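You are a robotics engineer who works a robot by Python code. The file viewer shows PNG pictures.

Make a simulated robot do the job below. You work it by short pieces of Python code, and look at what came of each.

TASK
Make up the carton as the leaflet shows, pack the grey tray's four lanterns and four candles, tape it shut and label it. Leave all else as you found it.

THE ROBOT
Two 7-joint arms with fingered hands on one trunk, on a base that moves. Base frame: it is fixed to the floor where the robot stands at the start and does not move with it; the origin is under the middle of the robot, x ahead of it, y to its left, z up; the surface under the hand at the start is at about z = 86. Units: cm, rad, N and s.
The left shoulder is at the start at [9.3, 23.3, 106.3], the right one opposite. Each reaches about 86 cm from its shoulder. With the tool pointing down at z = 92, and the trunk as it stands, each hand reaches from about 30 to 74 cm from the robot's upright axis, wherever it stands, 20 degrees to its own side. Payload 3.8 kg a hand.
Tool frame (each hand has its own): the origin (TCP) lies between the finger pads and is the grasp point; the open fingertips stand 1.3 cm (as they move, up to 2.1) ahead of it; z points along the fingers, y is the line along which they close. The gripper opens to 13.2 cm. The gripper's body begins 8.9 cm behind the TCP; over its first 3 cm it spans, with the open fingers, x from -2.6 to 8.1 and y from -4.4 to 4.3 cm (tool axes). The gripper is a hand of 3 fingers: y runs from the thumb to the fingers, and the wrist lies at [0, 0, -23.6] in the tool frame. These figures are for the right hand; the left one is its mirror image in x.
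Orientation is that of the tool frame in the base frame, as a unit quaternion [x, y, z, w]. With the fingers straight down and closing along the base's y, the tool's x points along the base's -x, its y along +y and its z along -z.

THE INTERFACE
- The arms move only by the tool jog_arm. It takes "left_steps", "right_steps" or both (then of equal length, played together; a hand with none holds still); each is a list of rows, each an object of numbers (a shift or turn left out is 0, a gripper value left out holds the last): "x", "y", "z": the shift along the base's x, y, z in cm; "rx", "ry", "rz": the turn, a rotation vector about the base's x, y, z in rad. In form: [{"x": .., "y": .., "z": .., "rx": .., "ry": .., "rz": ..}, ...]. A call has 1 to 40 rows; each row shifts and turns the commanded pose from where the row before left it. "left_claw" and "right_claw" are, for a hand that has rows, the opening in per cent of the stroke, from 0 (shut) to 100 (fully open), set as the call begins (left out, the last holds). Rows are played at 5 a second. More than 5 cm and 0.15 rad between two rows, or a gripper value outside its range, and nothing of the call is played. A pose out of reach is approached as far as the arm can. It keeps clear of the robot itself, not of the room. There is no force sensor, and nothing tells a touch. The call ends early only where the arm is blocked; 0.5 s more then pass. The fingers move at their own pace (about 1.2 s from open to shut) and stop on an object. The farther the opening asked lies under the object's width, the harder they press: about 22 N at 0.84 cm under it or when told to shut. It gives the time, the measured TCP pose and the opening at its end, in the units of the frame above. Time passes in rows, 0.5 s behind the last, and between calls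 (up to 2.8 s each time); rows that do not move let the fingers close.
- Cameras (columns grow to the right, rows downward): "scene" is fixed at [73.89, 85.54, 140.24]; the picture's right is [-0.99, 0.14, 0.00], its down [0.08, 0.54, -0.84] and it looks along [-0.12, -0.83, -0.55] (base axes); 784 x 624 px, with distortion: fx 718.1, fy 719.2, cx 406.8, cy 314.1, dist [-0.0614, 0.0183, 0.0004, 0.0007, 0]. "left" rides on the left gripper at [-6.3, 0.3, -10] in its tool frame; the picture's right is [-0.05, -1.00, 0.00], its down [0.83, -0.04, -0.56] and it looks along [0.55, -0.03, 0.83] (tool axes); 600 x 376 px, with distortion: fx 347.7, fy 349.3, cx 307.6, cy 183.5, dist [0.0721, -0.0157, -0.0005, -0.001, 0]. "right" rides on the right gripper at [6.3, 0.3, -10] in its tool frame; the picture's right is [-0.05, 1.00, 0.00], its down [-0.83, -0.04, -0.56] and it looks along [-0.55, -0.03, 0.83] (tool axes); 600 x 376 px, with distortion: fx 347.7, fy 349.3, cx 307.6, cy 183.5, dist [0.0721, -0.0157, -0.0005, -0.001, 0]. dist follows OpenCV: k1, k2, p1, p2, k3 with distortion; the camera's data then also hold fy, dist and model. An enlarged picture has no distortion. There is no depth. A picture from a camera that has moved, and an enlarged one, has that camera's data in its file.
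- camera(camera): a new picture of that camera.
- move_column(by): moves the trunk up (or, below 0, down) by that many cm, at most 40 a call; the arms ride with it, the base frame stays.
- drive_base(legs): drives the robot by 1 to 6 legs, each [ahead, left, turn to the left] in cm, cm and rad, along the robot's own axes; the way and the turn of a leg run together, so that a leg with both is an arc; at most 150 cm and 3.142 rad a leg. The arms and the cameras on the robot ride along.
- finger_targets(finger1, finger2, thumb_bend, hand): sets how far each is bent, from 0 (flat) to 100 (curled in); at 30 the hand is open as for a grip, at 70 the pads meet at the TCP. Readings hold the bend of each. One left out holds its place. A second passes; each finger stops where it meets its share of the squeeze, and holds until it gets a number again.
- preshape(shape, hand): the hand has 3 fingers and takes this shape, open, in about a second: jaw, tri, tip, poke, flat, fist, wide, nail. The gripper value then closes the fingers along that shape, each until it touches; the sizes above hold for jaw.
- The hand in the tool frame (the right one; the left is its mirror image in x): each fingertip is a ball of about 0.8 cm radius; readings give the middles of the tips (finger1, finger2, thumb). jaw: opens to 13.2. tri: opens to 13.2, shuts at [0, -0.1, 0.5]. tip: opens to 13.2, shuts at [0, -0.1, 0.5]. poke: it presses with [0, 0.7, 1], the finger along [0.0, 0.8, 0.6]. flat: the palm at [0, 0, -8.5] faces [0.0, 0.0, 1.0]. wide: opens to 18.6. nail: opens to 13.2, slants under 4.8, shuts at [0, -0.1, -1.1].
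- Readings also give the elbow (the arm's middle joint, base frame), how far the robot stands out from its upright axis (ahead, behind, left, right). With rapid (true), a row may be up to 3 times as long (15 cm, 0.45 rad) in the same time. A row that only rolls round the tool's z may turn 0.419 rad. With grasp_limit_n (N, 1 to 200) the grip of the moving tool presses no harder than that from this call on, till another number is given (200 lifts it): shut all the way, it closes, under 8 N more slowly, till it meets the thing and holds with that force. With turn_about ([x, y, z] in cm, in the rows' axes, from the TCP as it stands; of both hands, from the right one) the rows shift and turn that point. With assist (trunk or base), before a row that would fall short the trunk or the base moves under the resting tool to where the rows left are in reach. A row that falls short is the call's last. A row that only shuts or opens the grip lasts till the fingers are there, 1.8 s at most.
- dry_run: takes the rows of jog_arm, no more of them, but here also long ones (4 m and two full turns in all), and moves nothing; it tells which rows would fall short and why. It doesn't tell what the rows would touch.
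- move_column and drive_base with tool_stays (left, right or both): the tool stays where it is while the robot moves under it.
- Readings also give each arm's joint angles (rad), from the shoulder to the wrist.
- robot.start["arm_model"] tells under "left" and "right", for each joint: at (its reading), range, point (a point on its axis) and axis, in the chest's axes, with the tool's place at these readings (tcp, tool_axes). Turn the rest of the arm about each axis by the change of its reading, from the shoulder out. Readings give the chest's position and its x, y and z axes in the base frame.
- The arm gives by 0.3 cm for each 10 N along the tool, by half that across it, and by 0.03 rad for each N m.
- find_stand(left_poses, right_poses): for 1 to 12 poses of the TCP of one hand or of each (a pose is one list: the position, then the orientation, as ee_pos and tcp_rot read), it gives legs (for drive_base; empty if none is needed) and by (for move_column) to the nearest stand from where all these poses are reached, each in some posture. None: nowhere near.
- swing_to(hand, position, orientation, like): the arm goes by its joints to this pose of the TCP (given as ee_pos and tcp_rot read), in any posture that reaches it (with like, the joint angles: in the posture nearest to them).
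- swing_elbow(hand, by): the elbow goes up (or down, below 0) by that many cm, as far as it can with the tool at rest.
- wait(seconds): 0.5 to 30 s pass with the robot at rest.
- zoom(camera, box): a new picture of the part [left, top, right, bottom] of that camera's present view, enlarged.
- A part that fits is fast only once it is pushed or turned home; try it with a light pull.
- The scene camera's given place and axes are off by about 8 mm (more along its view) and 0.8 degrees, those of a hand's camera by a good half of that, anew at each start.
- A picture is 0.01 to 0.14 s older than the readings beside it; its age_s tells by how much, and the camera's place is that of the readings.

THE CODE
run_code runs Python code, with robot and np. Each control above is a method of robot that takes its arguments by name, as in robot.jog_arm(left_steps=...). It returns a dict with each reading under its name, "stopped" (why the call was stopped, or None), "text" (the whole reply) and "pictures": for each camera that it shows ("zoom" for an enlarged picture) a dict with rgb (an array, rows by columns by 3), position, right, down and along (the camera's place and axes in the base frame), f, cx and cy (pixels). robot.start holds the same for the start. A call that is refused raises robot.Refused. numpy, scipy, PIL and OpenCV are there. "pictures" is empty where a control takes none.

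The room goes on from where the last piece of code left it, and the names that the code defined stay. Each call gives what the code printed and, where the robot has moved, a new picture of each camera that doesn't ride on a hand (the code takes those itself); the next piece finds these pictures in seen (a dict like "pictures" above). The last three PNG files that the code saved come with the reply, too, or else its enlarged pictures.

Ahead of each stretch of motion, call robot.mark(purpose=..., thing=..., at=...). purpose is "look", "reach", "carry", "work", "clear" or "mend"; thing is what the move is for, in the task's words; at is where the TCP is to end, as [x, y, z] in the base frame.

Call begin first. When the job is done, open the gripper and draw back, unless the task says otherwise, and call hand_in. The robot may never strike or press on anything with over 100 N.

Request:
begin()

```text
The code runs in /workdir/runs/start0.
time_s: 0.0
left_ee_pos: [40.96, 36.68, 107.0]
left_tcp_rot: [0.0, 1.0, 0.0, 0.0]
left_width: 13.23
left_shape: jaw
left_bend: [30.0, 30.0, 30.0]
left_fingertips: [[-1.22, 7.39, 0.53], [1.25, 7.42, 0.51], [0.03, -7.59, 0.47]]
left_joint angles: [2.26, 1.763, -1.136, 1.852, -1.103, 2.011, -0.843]
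left_elbow: [19.4, 52.43, 116.46]
right_ee_pos: [37.09, -2.36, 104.54]
right_tcp_rot: [0.001, 1.0, 0.001, 0.0]
right_width: 13.19
right_shape: jaw
right_bend: [30.0, 30.0, 30.0]
right_fingertips: [[1.19, 7.45, 0.57], [-1.26, 7.4, 0.46], [0.06, -7.55, 0.39]]
right_joint angles: [2.204, 0.738, -0.82, 1.89, 1.977, -2.011, 0.216]
right_elbow: [39.94, -28.61, 114.34]
trunk travel left (down, up): [-35.3, 12.8]
robot x, y, heading: [-0.05, 0.19, 0.004]
stands out: [49.6, 28.0, 59.2, 35.3]
chest position: [4.62, 0.04, 105.24]
chest axes: [[0.8763, 0.0, -0.4817], [0.0, 1.0, 0.0], [0.4817, 0.0, 0.8763]]
at 0 s; pictures: scene
```

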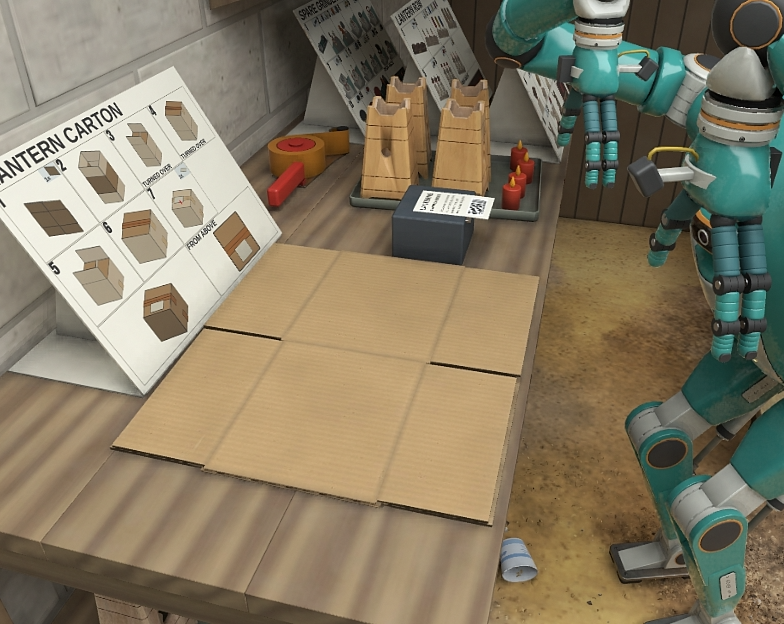

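```python
from PIL import Image
import json
print({k:v for k,v in robot.start.items() if k not in('pictures','text')})
def sv(p,name,s=1):
    im=Image.fromarray(p['rgb'] if isinstance(p,dict) else p)
    if s!=1: im=im.resize((int(im.width*s),int(im.height*s)),Image.LANCZOS)
    im.save(name)
r=robot.zoom(camera='scene',box=[0,60,290,400]); sv(r['pictures']['zoom'],'a.png')
r=robot.camera(camera='left'); L0=r['pictures']['left']; sv(L0,'b.png',1.5)
r=robot.camera(camera='right'); R0=r['pictures']['right']; sv(R0,'c.png',1.5)
print({k:v for k,v in R0.items() if k!='rgb'})
```

```text
{'stopped': None, 'time_s': 0.0, 'left_ee_pos': [40.96, 36.68, 107.0], 'left_tcp_rot': [0.0, 1.0, 0.0, 0.0], 'left_width': 13.23, 'left_shape': 'jaw', 'left_bend': [30.0, 30.0, 30.0], 'left_fingertips': [[-1.22, 7.39, 0.53], [1.25, 7.42, 0.51], [0.03, -7.59, 0.47]], 'left_joint angles': [2.26, 1.763, -1.136, 1.852, -1.103, 2.011, -0.843], 'left_elbow': [19.4, 52.43, 116.46], 'right_ee_pos': [37.09, -2.36, 104.54], 'right_tcp_rot': [0.001, 1.0, 0.001, 0.0], 'right_width': 13.19, 'right_shape': 'jaw', 'right_bend': [30.0, 30.0, 30.0], 'right_fingertips': [[1.19, 7.45, 0.57], [-1.26, 7.4, 0.46], [0.06, -7.55, 0.39]], 'right_joint angles': [2.204, 0.738, -0.82, 1.89, 1.977, -2.011, 0.216], 'right_elbow': [39.94, -28.61, 114.34], 'trunk travel left (down, up)': [-35.3, 12.8], 'robot x, y, heading': [-0.05, 0.19, 0.004], 'stands out': [49.6, 28.0, 59.2, 35.3], 'chest position': [4.62, 0.04, 105.24], 'chest axes': [[0.8763, 0.0, -0.4817], [0.0, 1.0, 0.0], [0.4817, 0.0, 0.8763]], 'arm_model': {'left': {'at': [2.26055, 1.76348, -1.13551, 1.85127, -1.10287, 2.00992, -0.84317], 'range': [[-1.15192, 2.96706], [-0.40143, 2.56563], [-2.56563, 2.56563], [0.03491, 2.51327], [-2.86234, 2.86234], [-2.00713,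 2.00713], [-3.00197, 3.00197]], 'point': [[2.0, 17.39, 0.0], [3.57, 23.3, 3.19], [4.37, 32.3, 6.66], [7.5, 52.22, 17.22], [11.77, 48.84, 25.57], [19.62, 36.66, 39.7], [22.27, 36.66, 34.88]], 'axis': [[0.0, -0.9553, -0.2955], [-0.6363, -0.228, 0.737], [-0.0826, -0.9297, -0.3589], [0.9004, 0.0847, -0.4267], [-0.3875, 0.6017, -0.6984], [0.5825, 0.747, 0.3204], [-0.4819, 0.0, 0.8762]], 'slides': [False, False, False, False, False, False, False], 'tcp': [31.01, 36.66, 18.99], 'tool_axes': [[-0.8762, -0.0005, -0.4819], [-0.0004, 1.0, -0.0002], [0.4819, 0.0, -0.8762]]}, 'right': {'at': [2.20418, 0.73758, -0.82013, 1.88967, 1.97816, -2.0101, 0.21712], 'range': [[-1.15192, 2.96706], [-0.40143, 2.56563], [-2.56563, 2.56563], [0.03491, 2.51327], [-2.86234, 2.86234], [-2.00713, 2.00713], [-3.00197, 3.00197]], 'point': [[2.0, -17.39, 0.0], [3.64, -23.33, 3.1], [10.71, -25.71, 9.27], [26.73, -28.76, 25.15], [25.06, -20.25, 30.07], [17.47, -2.36, 35.72], [20.12, -2.36, 30.9]], 'axis': [[0.0, -0.9553, 0.2955], [0.5919, -0.2382, -0.77], [0.7301, -0.2464, 0.6374], [-0.6658, -0.4667, 0.5822], [-0.3751, 0.8838, 0.2795], [0.856, 0.2145, 0.4704], [0.4815, 0.0004, -0.8764]], 'slides': [False, False, False, False, False, False, False], 'tcp': [28.85, -2.35, 15.01], 'tool_axes': [[-0.8764, 0.0009, -0.4815], [0.0006, 1.0, 0.0008], [0.4815, 0.0004, -0.8764]]}}}
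{'position': array([ 30.96,  -2.09, 114.68]), 'right': array([ 5.280e-02,  9.986e-01, -5.000e-04]), 'down': array([ 0.8305, -0.0436,  0.5553]), 'along': array([ 0.5545, -0.0297, -0.8317]), 'f': 347.7, 'cx': 307.6, 'cy': 183.5, 'fy': 349.3, 'dist': array([ 0.0721, -0.0157, -0.0005, -0.001 ,  0.    ]), 'model': 'radial', 'age_s': 0.085}
at 0 s; pictures: a.png, b.png, c.png
```

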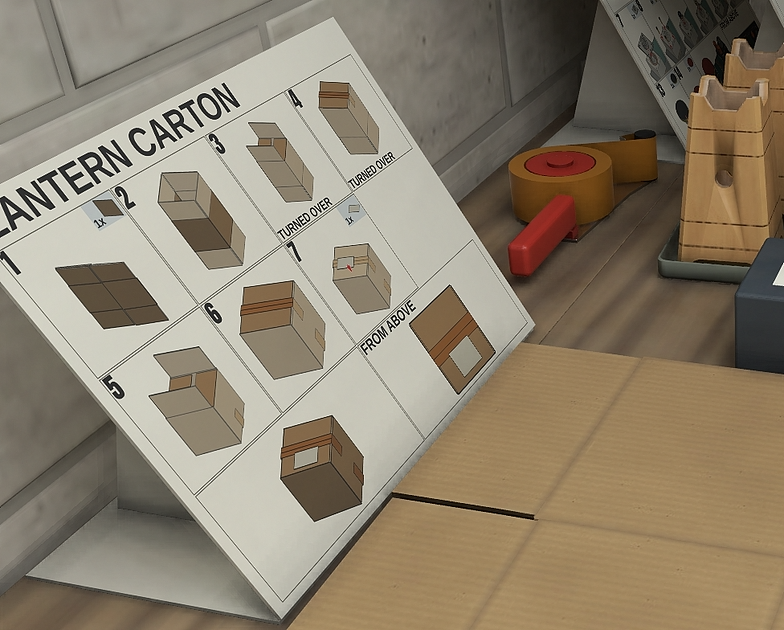

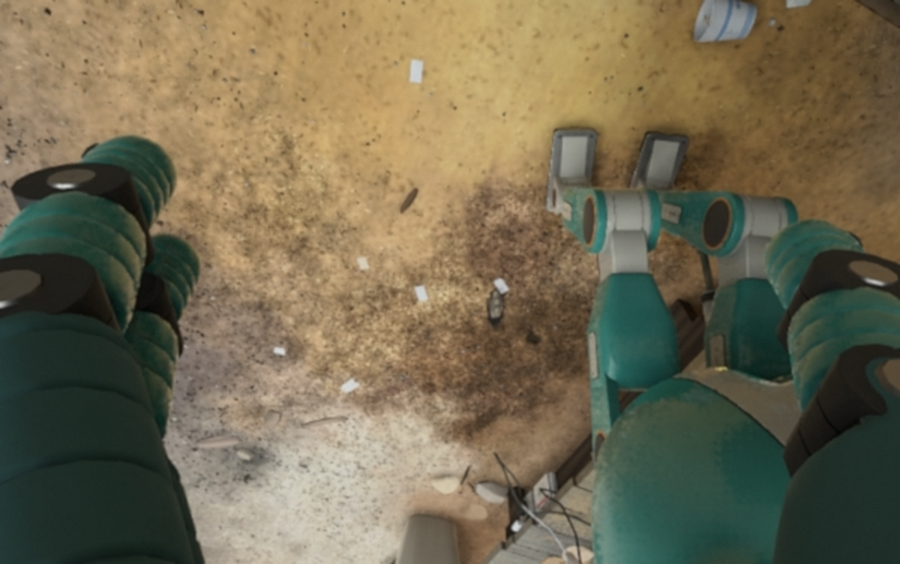

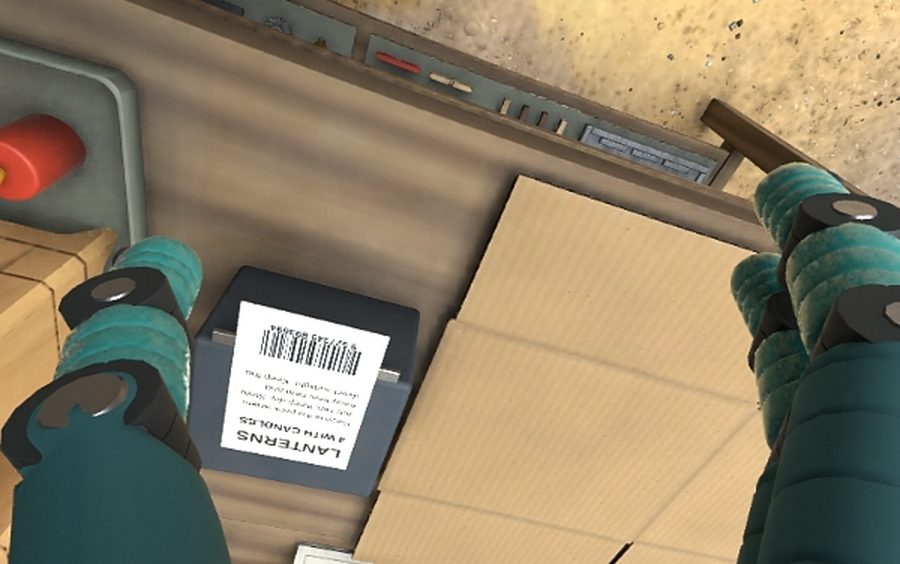

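```python
r=robot.zoom(camera='scene',box=[10,130,140,250]); sv(r['pictures']['zoom'],'a.png')
r=robot.zoom(camera='scene',box=[110,85,240,205]); sv(r['pictures']['zoom'],'b.png')
r=robot.zoom(camera='scene',box=[60,200,190,350]); sv(r['pictures']['zoom'],'c.png')
```

```text
at 0 s; pictures: a.png, b.png, c.png
```

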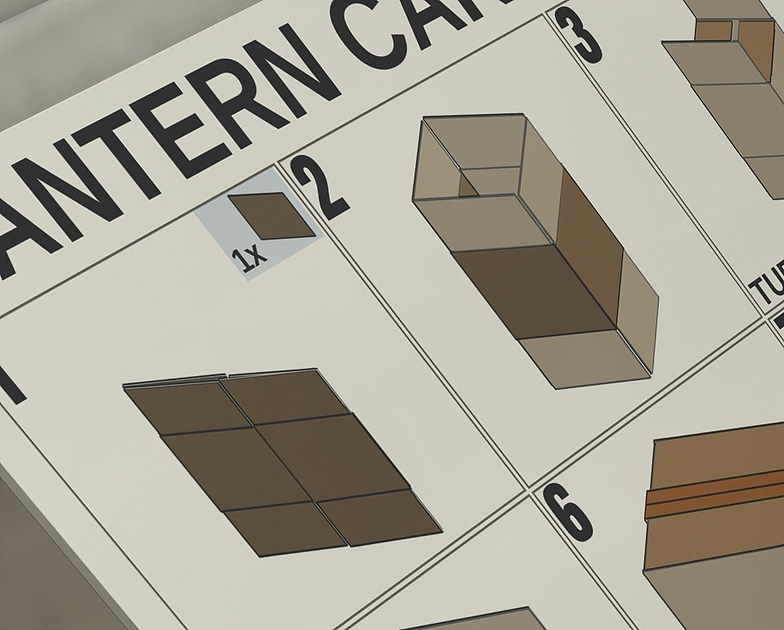

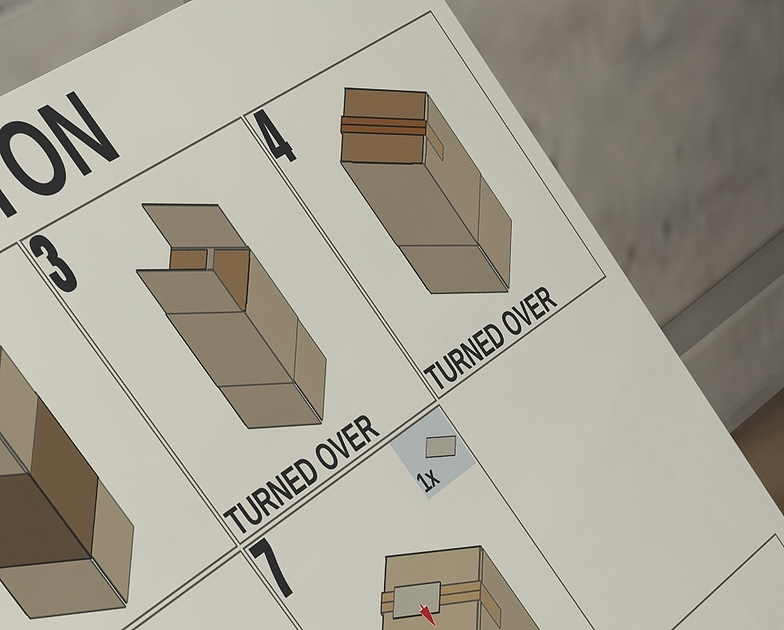

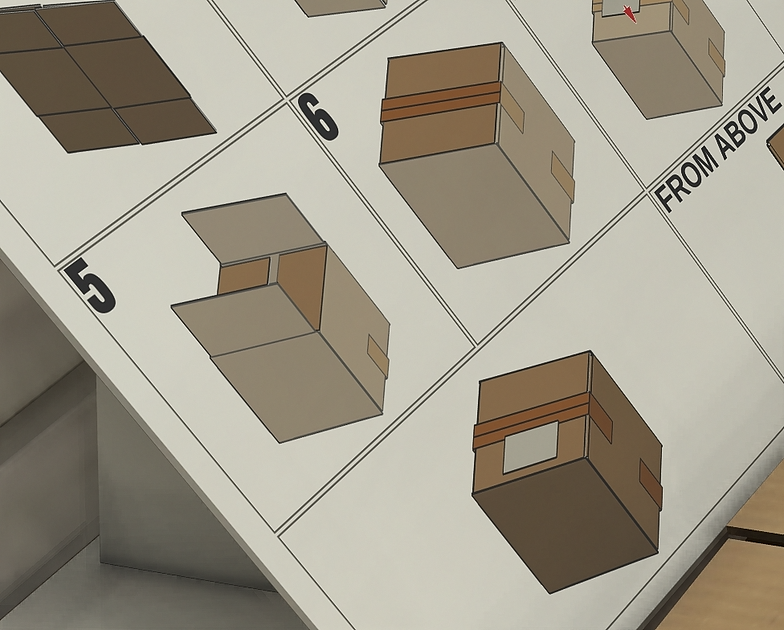

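```python
r=robot.zoom(camera='scene',box=[150,160,280,280]); sv(r['pictures']['zoom'],'a.png')
r=robot.zoom(camera='scene',box=[250,110,380,220]); sv(r['pictures']['zoom'],'b.png')
r=robot.zoom(camera='scene',box=[340,60,560,270]); sv(r['pictures']['zoom'],'c.png')
```

```text
at 0 s; pictures: a.png, b.png, c.png
```

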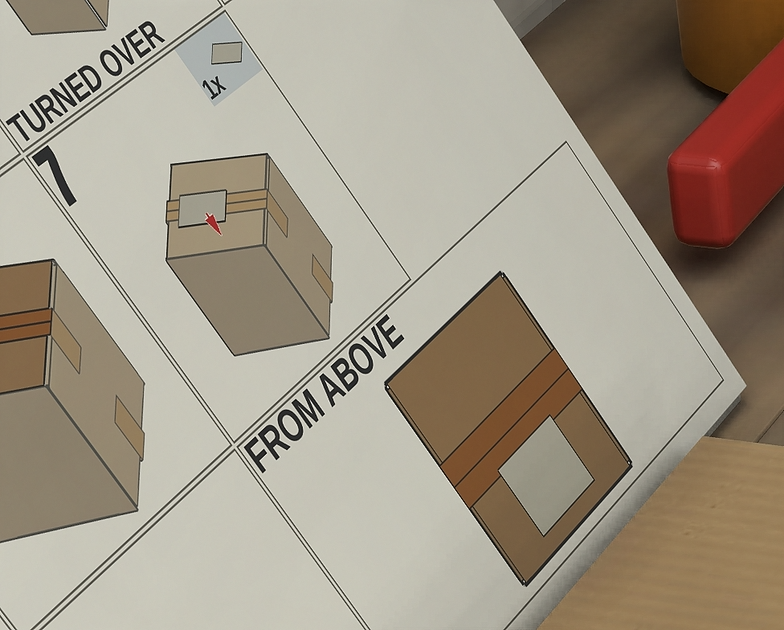

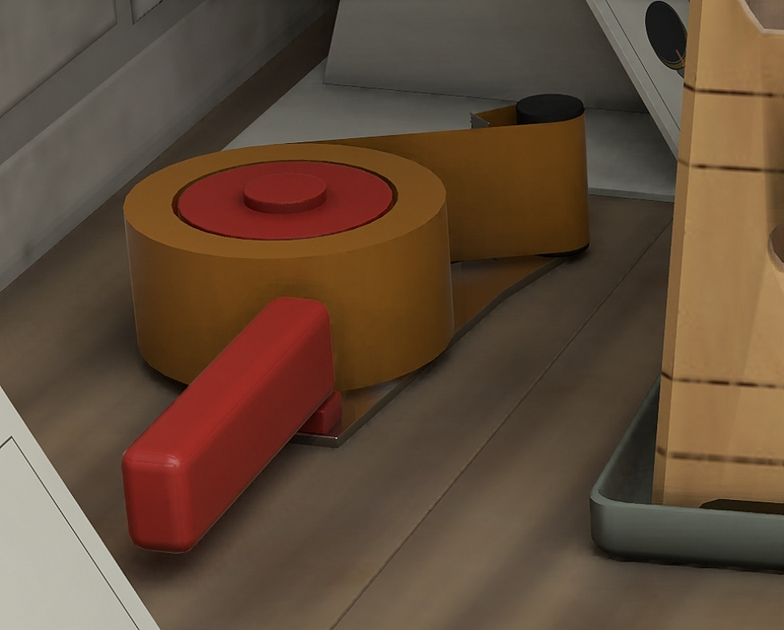

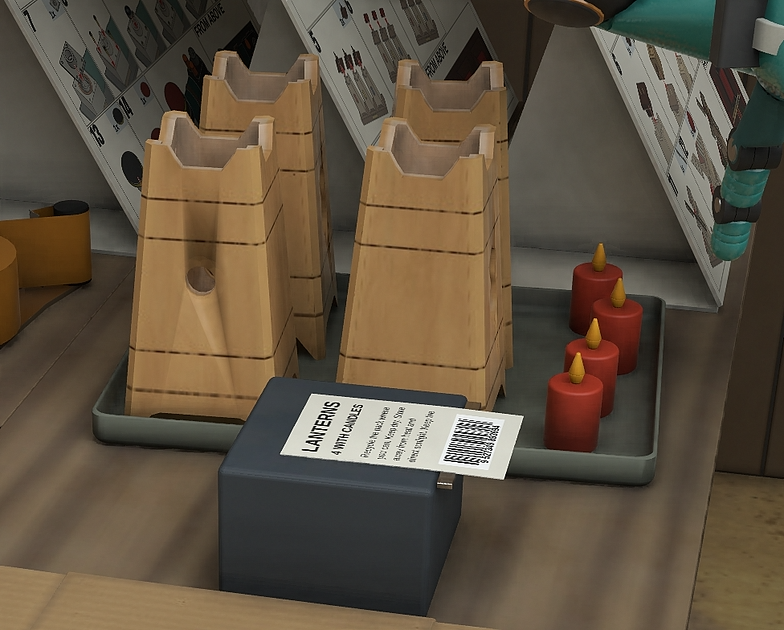

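```python
import cv2
from scipy.spatial.transform import Rotation as Rot
S0=robot.start['pictures']['scene']
print({k:v for k,v in S0.items() if k!='rgb'})
def KD(p):
    K=np.array([[p['f'],0,p['cx']],[0,p.get('fy',p['f']),p['cy']],[0,0,1.]])
    d=np.array(p.get('dist',np.zeros(5)),float) if p.get('dist') is not None else np.zeros(5)
    return K,d
def Rm(p): return np.array([p['right'],p['down'],p['along']],float)
def proj(p,X):
    X=np.atleast_2d(np.array(X,float)); K,d=KD(p)
    c=(X-p['position'])@Rm(p).T
    x=c[:,0]/c[:,2]; y=c[:,1]/c[:,2]; r2=x*x+y*y
    k=1+d[0]*r2+d[1]*r2*r2
    xd=x*k+2*d[2]*x*y+d[3]*(r2+2*x*x); yd=y*k+d[2]*(r2+2*y*y)+2*d[3]*x*y
    out=np.c_[K[0,0]*xd+K[0,2],K[1,1]*yd+K[1,2]]
    out[(c[:,2]<=0)|(r2>2.5)]=-1e4
    return out
def ray(p,uv):
    K,d=KD(p); n=cv2.undistortPoints(np.array([[uv]],float),K,d)[0,0]
    v=np.array([n[0],n[1],1])@Rm(p); return np.array(p['position'],float),v/np.linalg.norm(v)
def onz(p,uv,z):
    o,v=ray(p,uv); return o+v*(z-o[2])/v[2]
def tri(*a):
    A=np.zeros((3,3));b=np.zeros(3);rs=[]
    for p,uv in a:
        o,v=ray(p,uv); M=np.eye(3)-np.outer(v,v); A+=M;b+=M@o; rs.append((o,M))
    X=np.linalg.solve(A,b); return X,[round(float(np.linalg.norm(M@(X-o))),2) for o,M in rs]
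np.set_printoptions(precision=2,suppress=True,linewidth=160)
def ortho(p,z,x0,x1,y0,y1,s=8):
    xs=np.arange(x1,x0,-1/s); ys=np.arange(y1,y0,-1/s)
    Y,X=np.meshgrid(ys,xs); uv=proj(p,np.c_[X.ravel(),Y.ravel(),np.full(X.size,z)]).reshape(X.shape+(2,)).astype(np.float32)
    im=cv2.remap(np.ascontiguousarray(p['rgb']),uv[...,0],uv[...,1],cv2.INTER_CUBIC)
    for x in range(int(np.ceil(x0/10))*10,int(x1)+1,10):
        cv2.line(im,(0,int((x1-x)*s)),(im.shape[1],int((x1-x)*s)),(0,255,255),1); cv2.putText(im,str(x),(2,int((x1-x)*s)-2),0,.45,(255,255,0),1)
    for y in range(int(np.ceil(y0/10))*10,int(y1)+1,10):
        cv2.line(im,(int((y1-y)*s),0),(int((y1-y)*s),im.shape[0]),(0,255,255),1); cv2.putText(im,str(y),(int((y1-y)*s)+2,12),0,.45,(255,255,0),1)
    return im
sv(ortho(S0,86,20,120,-60,70,7),'a.png')
sv(ortho(R0,86,20,90,-40,40,10),'b.png')
sv(S0,'c.png',1.6)
```

```text
{'position': array([ 73.89,  85.54, 140.24]), 'right': array([-0.9904,  0.1386,  0.    ]), 'down': array([ 0.076 ,  0.5434, -0.836 ]), 'along': array([-0.1158, -0.828 , -0.5487]), 'f': 718.1, 'cx': 406.8, 'cy': 314.1, 'fy': 719.2, 'dist': array([-0.0614,  0.0183,  0.0004,  0.0007,  0.    ]), 'model': 'radial', 'age_s': 0.09}
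at 0 s; pictures: a.png, b.png, c.png
```

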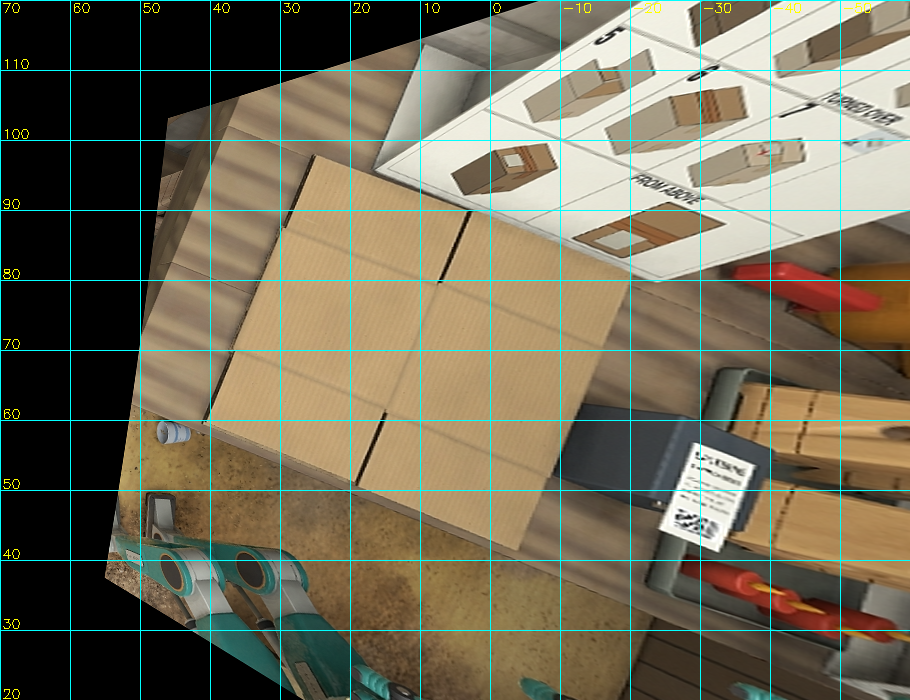

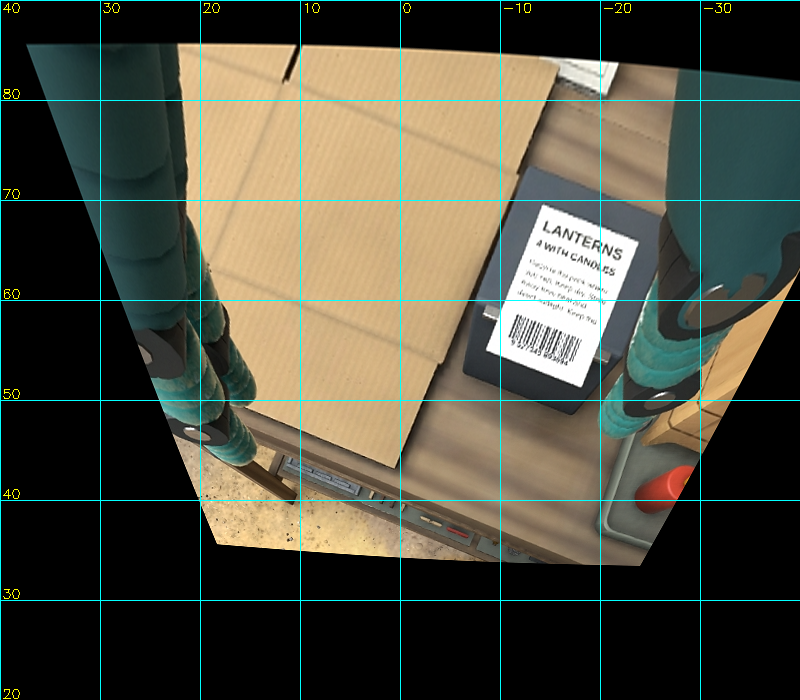

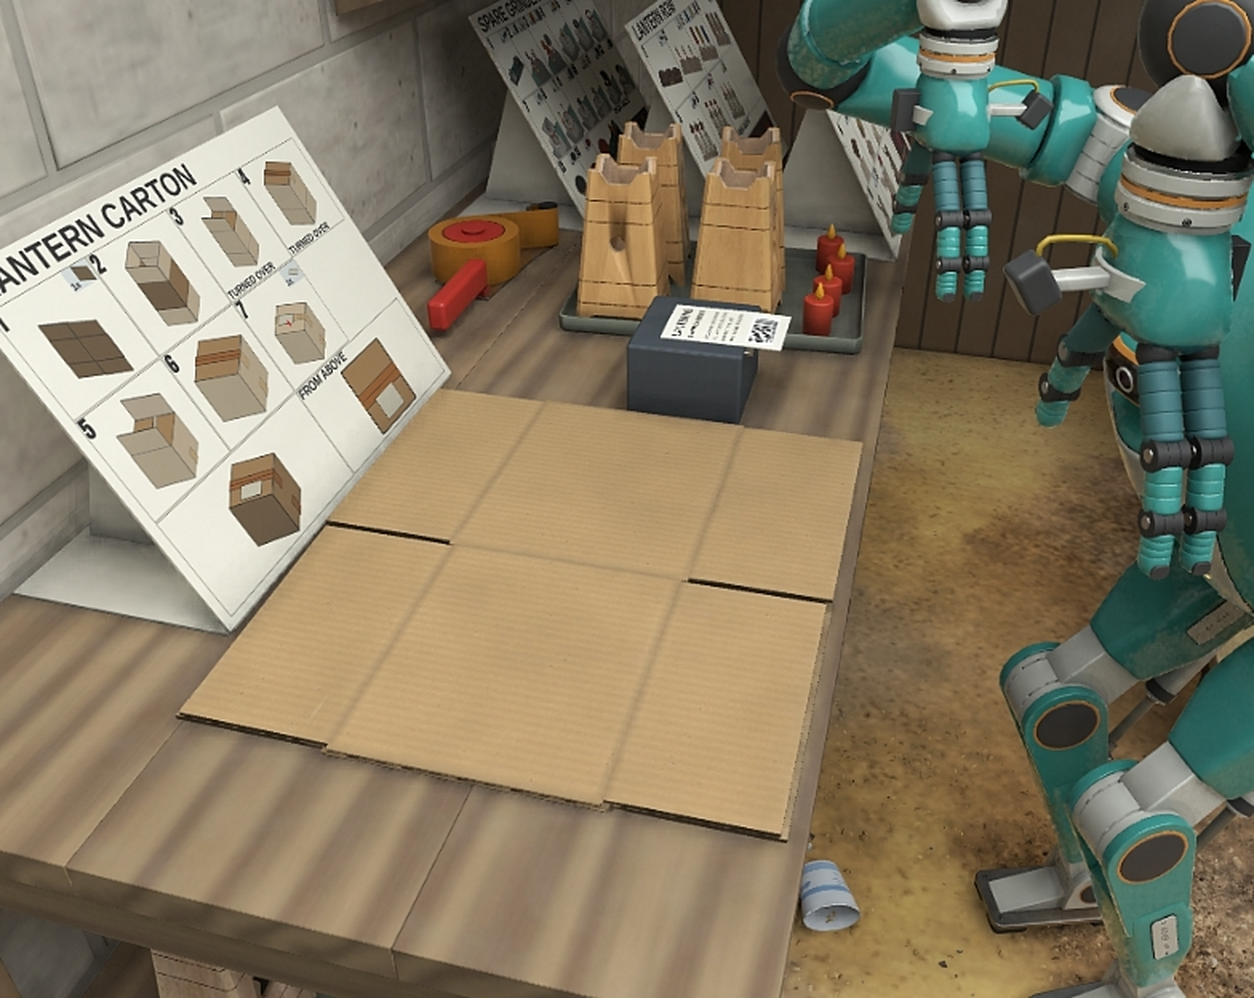

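```python
def zm(cam,box,name=None):
    r=robot.zoom(camera=cam,box=[int(b) for b in box]); p=r['pictures']['zoom']
    if name: sv(p,name)
    return p
Z1=zm('scene',[400,170,560,400],'a.png')
Z2=zm('scene',[350,400,540,550],'b.png')
Z3=zm('right',[120,100,400,376],'c.png')
print(Z1['rgb'].shape,Z3['rgb'].shape,{k:v for k,v in Z3.items() if k!='rgb'})
```

```text
(630, 784, 3) (377, 600, 3) {'position': array([ 30.96,  -2.09, 114.68]), 'right': array([ 0.05,  1.  , -0.  ]), 'down': array([ 0.83, -0.04,  0.56]), 'along': array([ 0.55, -0.03, -0.83]), 'f': 484.2, 'cx': 363.7, 'cy': 115.0, 'age_s': 0.085}
at 0 s; pictures: a.png, b.png, c.png
```

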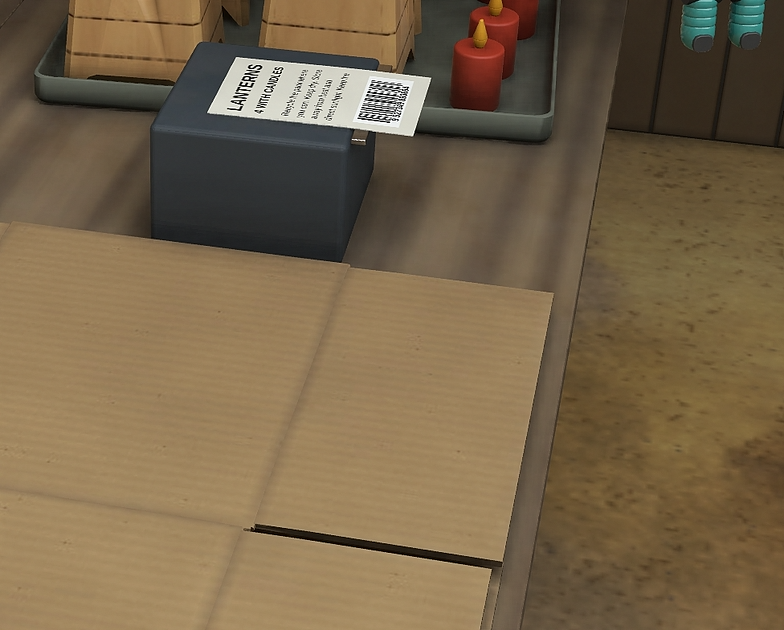

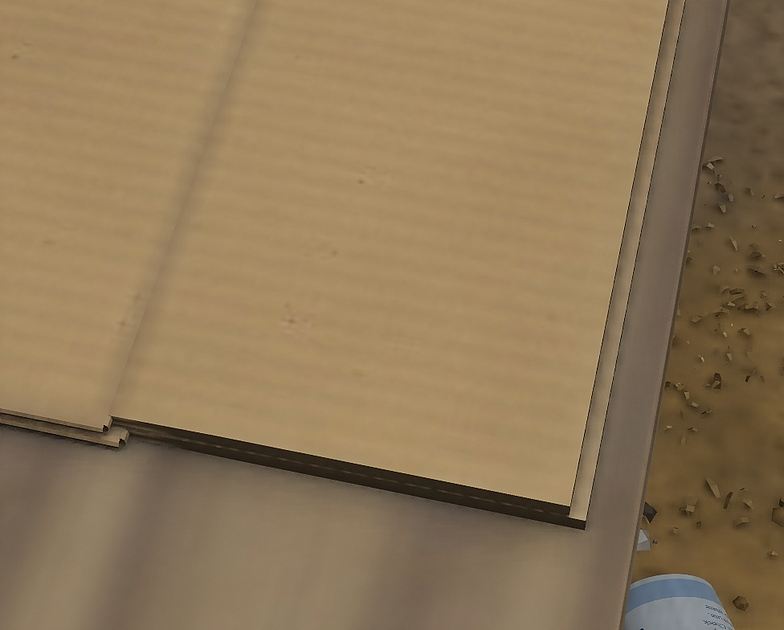

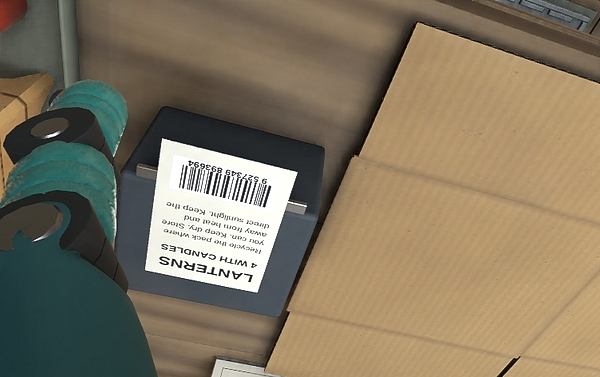

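```python
pairs={'corner':((553,293),(417,22)),'notch':((350,264),(353,156)),'lab_a':((432,77),(161,138)),'lab_b':((414,136),(297,171)),'lab_c':((207,113),(257,293)),'lab_d':((234,57),(145,269))}
for k,(a,b) in pairs.items(): print(k,*tri((Z1,a),(Z3,b)))
def tips(rd,h):
    R=Rot.from_quat(rd[h+'_tcp_rot']); return np.array(rd[h+'_ee_pos'])+R.apply(rd[h+'_fingertips'])
Z4=zm('scene',[540,90,660,210]); Z5=zm('scene',[630,220,780,380])
for Z,h,n in((Z4,'right','a.png'),(Z5,'left','b.png')):
    im=Z['rgb'].copy(); T=tips(robot.start,h); uv=proj(Z,T); print(T,uv)
    for t,u in zip(T,uv):
        cv2.circle(im,(int(u[0]),int(u[1])),int(0.8*Z['f']/np.linalg.norm(t-Z['position'])),(255,0,0),1)
    sv(im,n)
```

```text
corner [42.54  0.28 88.21] [0.29, 0.29]
notch [52.46 -4.15 88.12] [0.35, 0.35]
lab_a [ 45.96 -13.9   94.18] [0.42, 0.42]
lab_b [48.66 -6.95 94.06] [0.37, 0.37]
lab_c [ 59.31 -11.08  94.12] [0.37, 0.37]
lab_d [ 56.65 -18.16  94.07] [0.49, 0.49]
[[ 35.91   5.09 103.98]
 [ 38.36   5.04 104.09]
 [ 37.01  -9.91 104.13]] [[464.15 504.16]
 [368.44 504.6 ]
 [223.24 288.99]]
[[ 42.18  44.07 106.47]
 [ 39.71  44.1  106.49]
 [ 40.93  29.09 106.53]] [[485.53 532.64]
 [600.16 522.7 ]
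 [222.61 169.07]]
at 0 s; pictures: a.png, b.png
```

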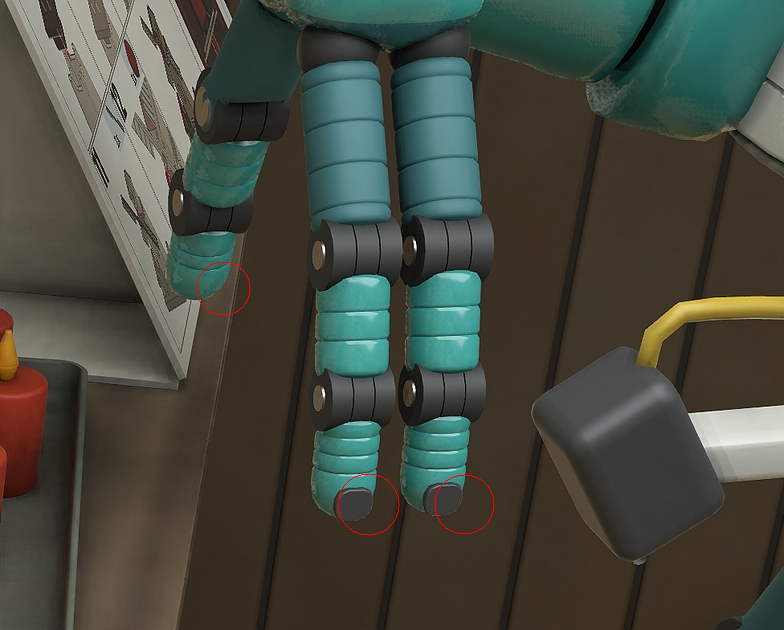

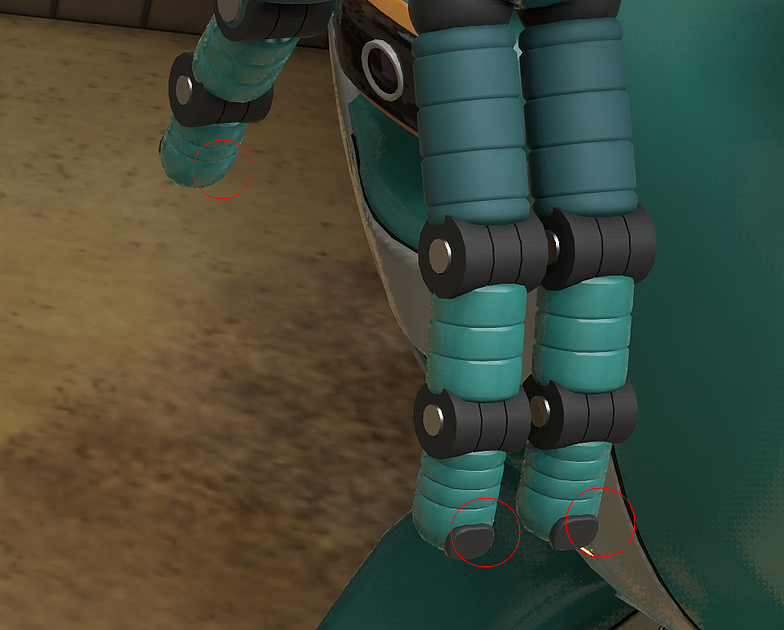

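```python
Z6=zm('scene',[410,330,540,420],'a.png')
Z7=zm('scene',[100,400,240,500],'b.png')
Z8=zm('scene',[190,230,350,360],'c.png')
```

```text
at 0 s; pictures: a.png, b.png, c.png
```

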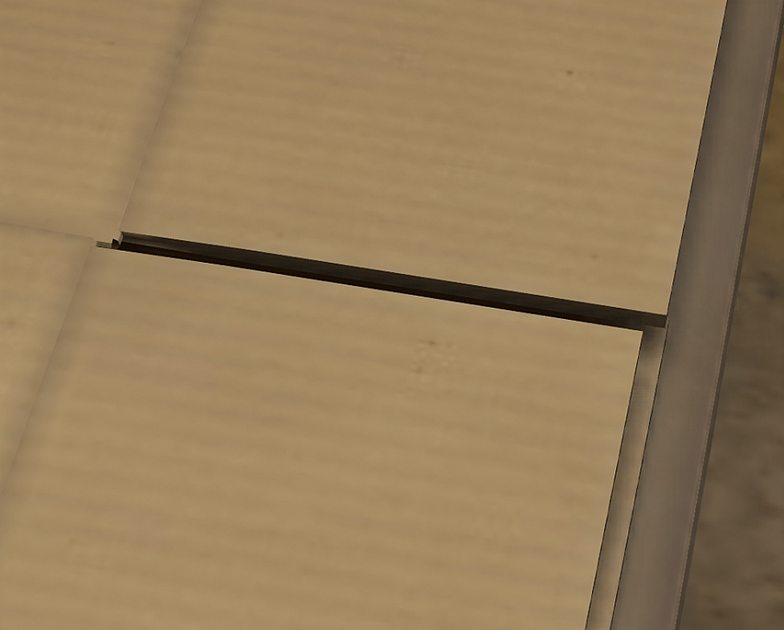

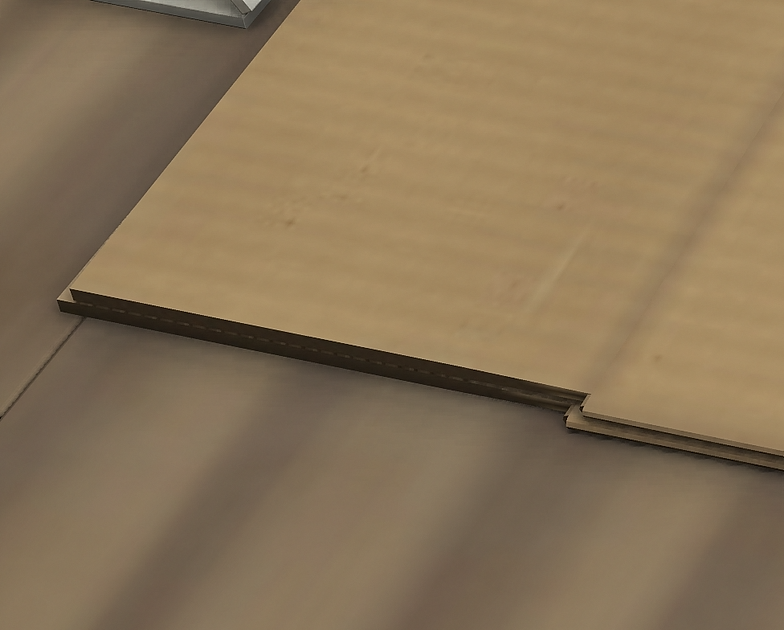

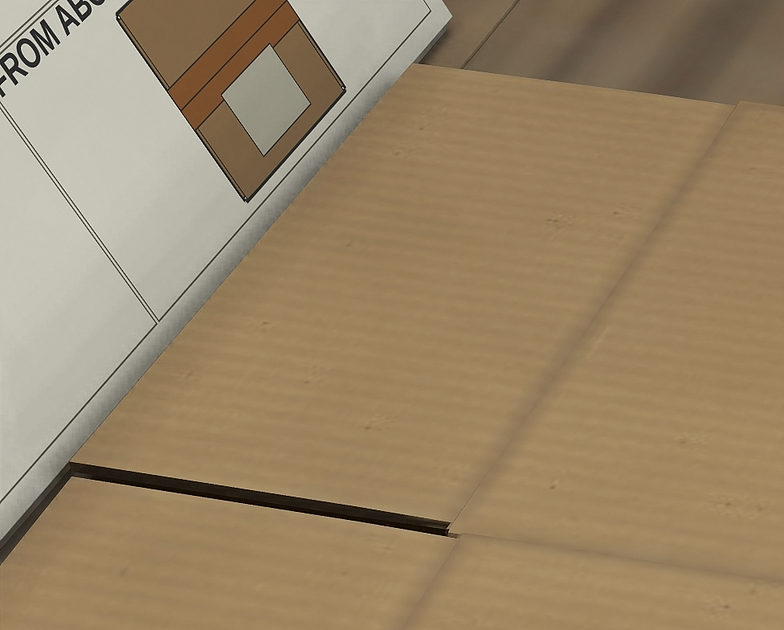

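```python
from scipy.optimize import least_squares
CAL={'scene':np.zeros(6),'left':np.zeros(6),'right':np.zeros(6)}
def cor(p,cam,c=None):
    c=CAL[cam] if c is None else c
    q=dict(p); R=Rm(p); R2=Rot.from_rotvec(c[3:]).as_matrix().T@R
    q['position']=np.array(p['position'])+c[:3]@R; q['right'],q['down'],q['along']=R2; return q
OBS_known=[(Z4,'scene',tips(robot.start,'right')[i],uv) for i,uv in enumerate([(432,484),(342,488),(197,272)])]+[(Z5,'scene',tips(robot.start,'left')[i],uv) for i,uv in enumerate([(447,520),(557,512),(194,156)])]
# carton: a = along width from right edge, b = depth from near edge
def cart(x):
    x0,y0,z0,th,Wd,Ld,D,F=x
    V=np.array([np.cos(th),np.sin(th),0]);U=np.array([-np.sin(th),np.cos(th),0]);O=np.array([x0,y0,z0])
    return lambda a,b,dz=0:O+a*U+b*V+[0,0,dz]
def res(x):
    cs,cr=x[:6],x[6:12]; P=cart(x[12:20]); Wd,Ld,D,F=x[16:20]; lab=x[20:32].reshape(4,3); g=x[32]
    r=list(cs[:3]/[.5,.5,.9])+list(cs[3:]/.009)+list(cr[:3]/.3)+list(cr[3:]/.005)
    def add(p,cam,X,uv,s):
        q=cor(p,cam,cs if cam=='scene' else cr); r.extend((proj(q,X)[0]-uv)/s)
    for p,cam,X,uv in OBS_known: add(p,cam,X,uv,4)
    for p,X,uv in [(Z1,P(g,0),(553,293)),(Z1,P(0,F),(350,264)),(Z2,P(Wd-g,0,-.33),(587,520)),(Z7,P(Wd-g,D,-.33),(58,300)),(Z8,P(g,D),(413,64)),(Z8,P(0,D-F),(740,101)),(Z8,P(Ld-g,D),(70,462)),(Z6,P(Ld-g,0),(667,315)),(Z6,P(Ld-g,F),(122,232)),(Z8,P(Ld-g,D-F),(451,522)),(Z2,P(Wd,F,-.33),(128,434))]: add(p,'scene',X,uv,2.5)
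    for X,uv in [(P(g,0),(417,22)),(P(0,F),(353,156)),(P(0,D-F),(287,310))]: add(Z3,'right',X,uv,1.5)
    for i,k in enumerate(['lab_a','lab_b','lab_c','lab_d']):
        add(Z1,'scene',lab[i],pairs[k][0],1.5); add(Z3,'right',lab[i],pairs[k][1],1.5)
    r+=list((lab[:,2]-lab[:,2].mean())/.05)
    return np.array(r)
x0=np.r_[np.zeros(12),42.5,0.3,87.5,-.38,46,23.5,40,10.5,[45.96,-13.9,94.18,48.66,-6.95,94.06,59.31,-11.08,94.12,56.65,-18.16,94.07],.3]
s=least_squares(res,x0); x=s.x
print(np.round(x[:6],4),np.round(x[6:12],4)); print(list(np.round(x[12:20],3)),x[32]); print(x[20:32].reshape(4,3)); print(s.fun)
print(np.sqrt(np.diag(np.linalg.inv(s.jac.T@s.jac)))[12:20])
CAL['scene']=x[:6];CAL['right']=x[6:12]
```

```text
[-0.31 -0.72 -1.24 -0.02  0.01 -0.  ] [ 0.14 -0.23 -0.19 -0.    0.   -0.  ]
[np.float64(42.09), np.float64(0.324), np.float64(87.638), np.float64(-0.386), np.float64(46.497), np.float64(24.002), np.float64(41.105), np.float64(10.917)] 0.3035520793018725
[[ 45.58 -13.65  93.72]
 [ 48.32  -6.62  93.7 ]
 [ 59.02 -10.78  93.72]
 [ 56.31 -17.83  93.7 ]]
[-0.61 -1.43 -1.38 -1.72  0.86 -0.13  0.46 -0.78 -0.64 -0.09  0.14 -0.34  0.65  0.38 -0.42 -0.54  0.28 -1.27 -0.28  0.31  0.07 -0.13  0.01  0.84 -0.91 -0.33
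 -0.4  -0.17  0.88 -1.86 -2.98 -0.98  0.16 -0.11 -1.1  -0.36  2.76  1.68 -1.04  0.48  1.12  0.26  2.03  1.16 -0.37  0.33 -0.26 -0.34  0.34 -0.05  0.03  0.51
 -0.28  0.07  0.02 -0.33  0.05 -0.4   0.18  0.07 -0.22 -0.01  0.03 -0.45  0.3   0.27 -0.16  0.56  0.18 -0.24  0.19 -0.12]
[0.13 0.3  0.2  0.   0.23 0.17 0.25 0.08]
at 0 s; pictures: none, as the robot has not moved
```

```python
TH=-0.386
RT=Rot.from_rotvec([0,0,TH])   # table frame -> base
def B(p): return RT.apply(np.array(p,float))
def T(p): return RT.inv().apply(np.array(p,float))
def tc(p,cam):
    q=cor(p,cam)
    for k in('position','right','down','along'): q[k]=T(q[k])
    return q
s0=tc(S0,'scene'); r0=tc(R0,'right')
sv(ortho(s0,87,25,105,-55,85,8),'a.png')
sv(ortho(r0,87,25,90,-20,60,11),'b.png')
for n,uv in dict(edge_near=(491,622),edge_far=(561,165),left_end1=(0,537),left_end2=(245,594),leaf_l=(143,393),leaf_r=(281,236),leaf_back=(8,373),pr1=(393,256),pr2=(463,265),tray1=(351,206),tray2=(537,221)).items(): print(n,onz(s0,uv,87))
```

```text
edge_near [37.57 72.36 87.  ]
edge_far [ 38.37 -28.44  87.  ]
left_end1 [83.5  75.29 87.  ]
left_end2 [58.59 74.92 87.  ]
leaf_l [81.3  53.22 87.  ]
leaf_r [80.31 12.94 87.  ]
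leaf_back [99.49 54.1  87.  ]
pr1 [61.15 14.81 87.  ]
pr2 [50.24 14.84 87.  ]
tray1 [72.7  -0.39 87.  ]
tray2 [40.75 -2.72 87.  ]
at 0 s; pictures: a.png, b.png
```

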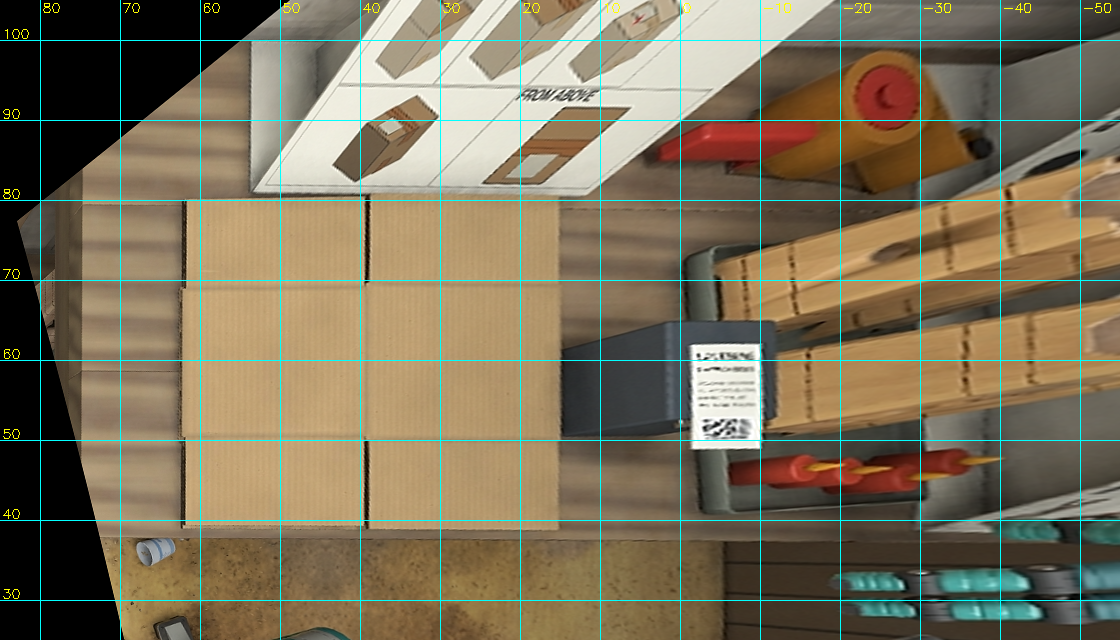

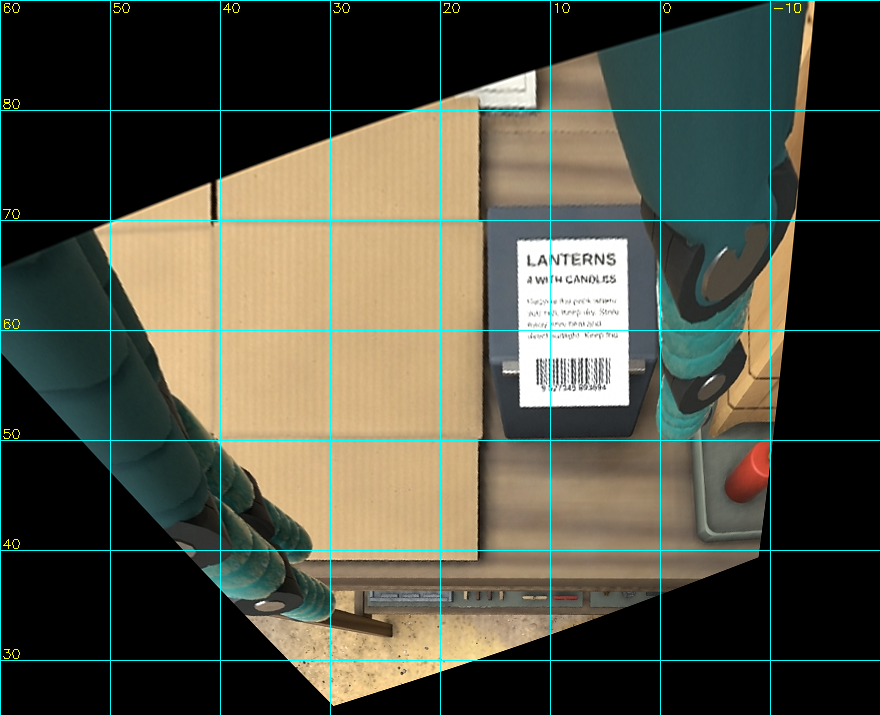

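```python
for n,uv,z in (('toeL',(383,86),4),('toeR',(444,89),4)): print(n,onz(L0,uv,z))
S0c=cor(S0,'scene')
print('toe',tri((L0,(444,89)),(S0c,(611,560))))
print('kneeL',tri((L0,(395,148)),(S0c,(698,535))))
print('kneeR',tri((L0,(479,148)),(S0c,(665,452))))
print('cup',T(tri((L0,(483,13)),(S0c,(518,560)))[0]))
zm('right',[60,0,560,160],'a.png'); zm('left',[380,0,600,140],'b.png'); zm('scene',[0,500,300,624],'c.png')
print(robot.start['text'])
```

```text
toeL [11.34 10.33  4.  ]
toeR [11.18 -9.65  4.  ]
toe (array([ 10.36, -11.39,   0.18]), [0.43, 0.43])
kneeL (array([ 9.1 , 12.76, 39.28]), [1.73, 1.73])
kneeR (array([ 7.74, -7.97, 38.68]), [0.11, 0.11])
cup [36.17 -3.91 -2.71]
time_s: 0.0
left_ee_pos: [40.96, 36.68, 107.0]
left_tcp_rot: [0.0, 1.0, 0.0, 0.0]
left_width: 13.23
left_shape: jaw
left_bend: [30.0, 30.0, 30.0]
left_fingertips: [[-1.22, 7.39, 0.53], [1.25, 7.42, 0.51], [0.03, -7.59, 0.47]]
left_joint angles: [2.26, 1.763, -1.136, 1.852, -1.103, 2.011, -0.843]
left_elbow: [19.4, 52.43, 116.46]
right_ee_pos: [37.09, -2.36, 104.54]
right_tcp_rot: [0.001, 1.0, 0.001, 0.0]
right_width: 13.19
right_shape: jaw
right_bend: [30.0, 30.0, 30.0]
right_fingertips: [[1.19, 7.45, 0.57], [-1.26, 7.4, 0.46], [0.06, -7.55, 0.39]]
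right_joint angles: [2.204, 0.738, -0.82, 1.89, 1.977, -2.011, 0.216]
right_elbow: [39.94, -28.61, 114.34]
trunk travel left (down, up): [-35.3, 12.8]
robot x, y, heading: [-0.05, 0.19, 0.004]
stands out: [49.6, 28.0, 59.2, 35.3]
chest position: [4.62, 0.04, 105.24]
chest axes: [[0.8763, 0.0, -0.4817], [0.0, 1.0, 0.0], [0.4817, 0.0, 0.8763]]
at 0 s; pictures: a.png, b.png, c.png
```

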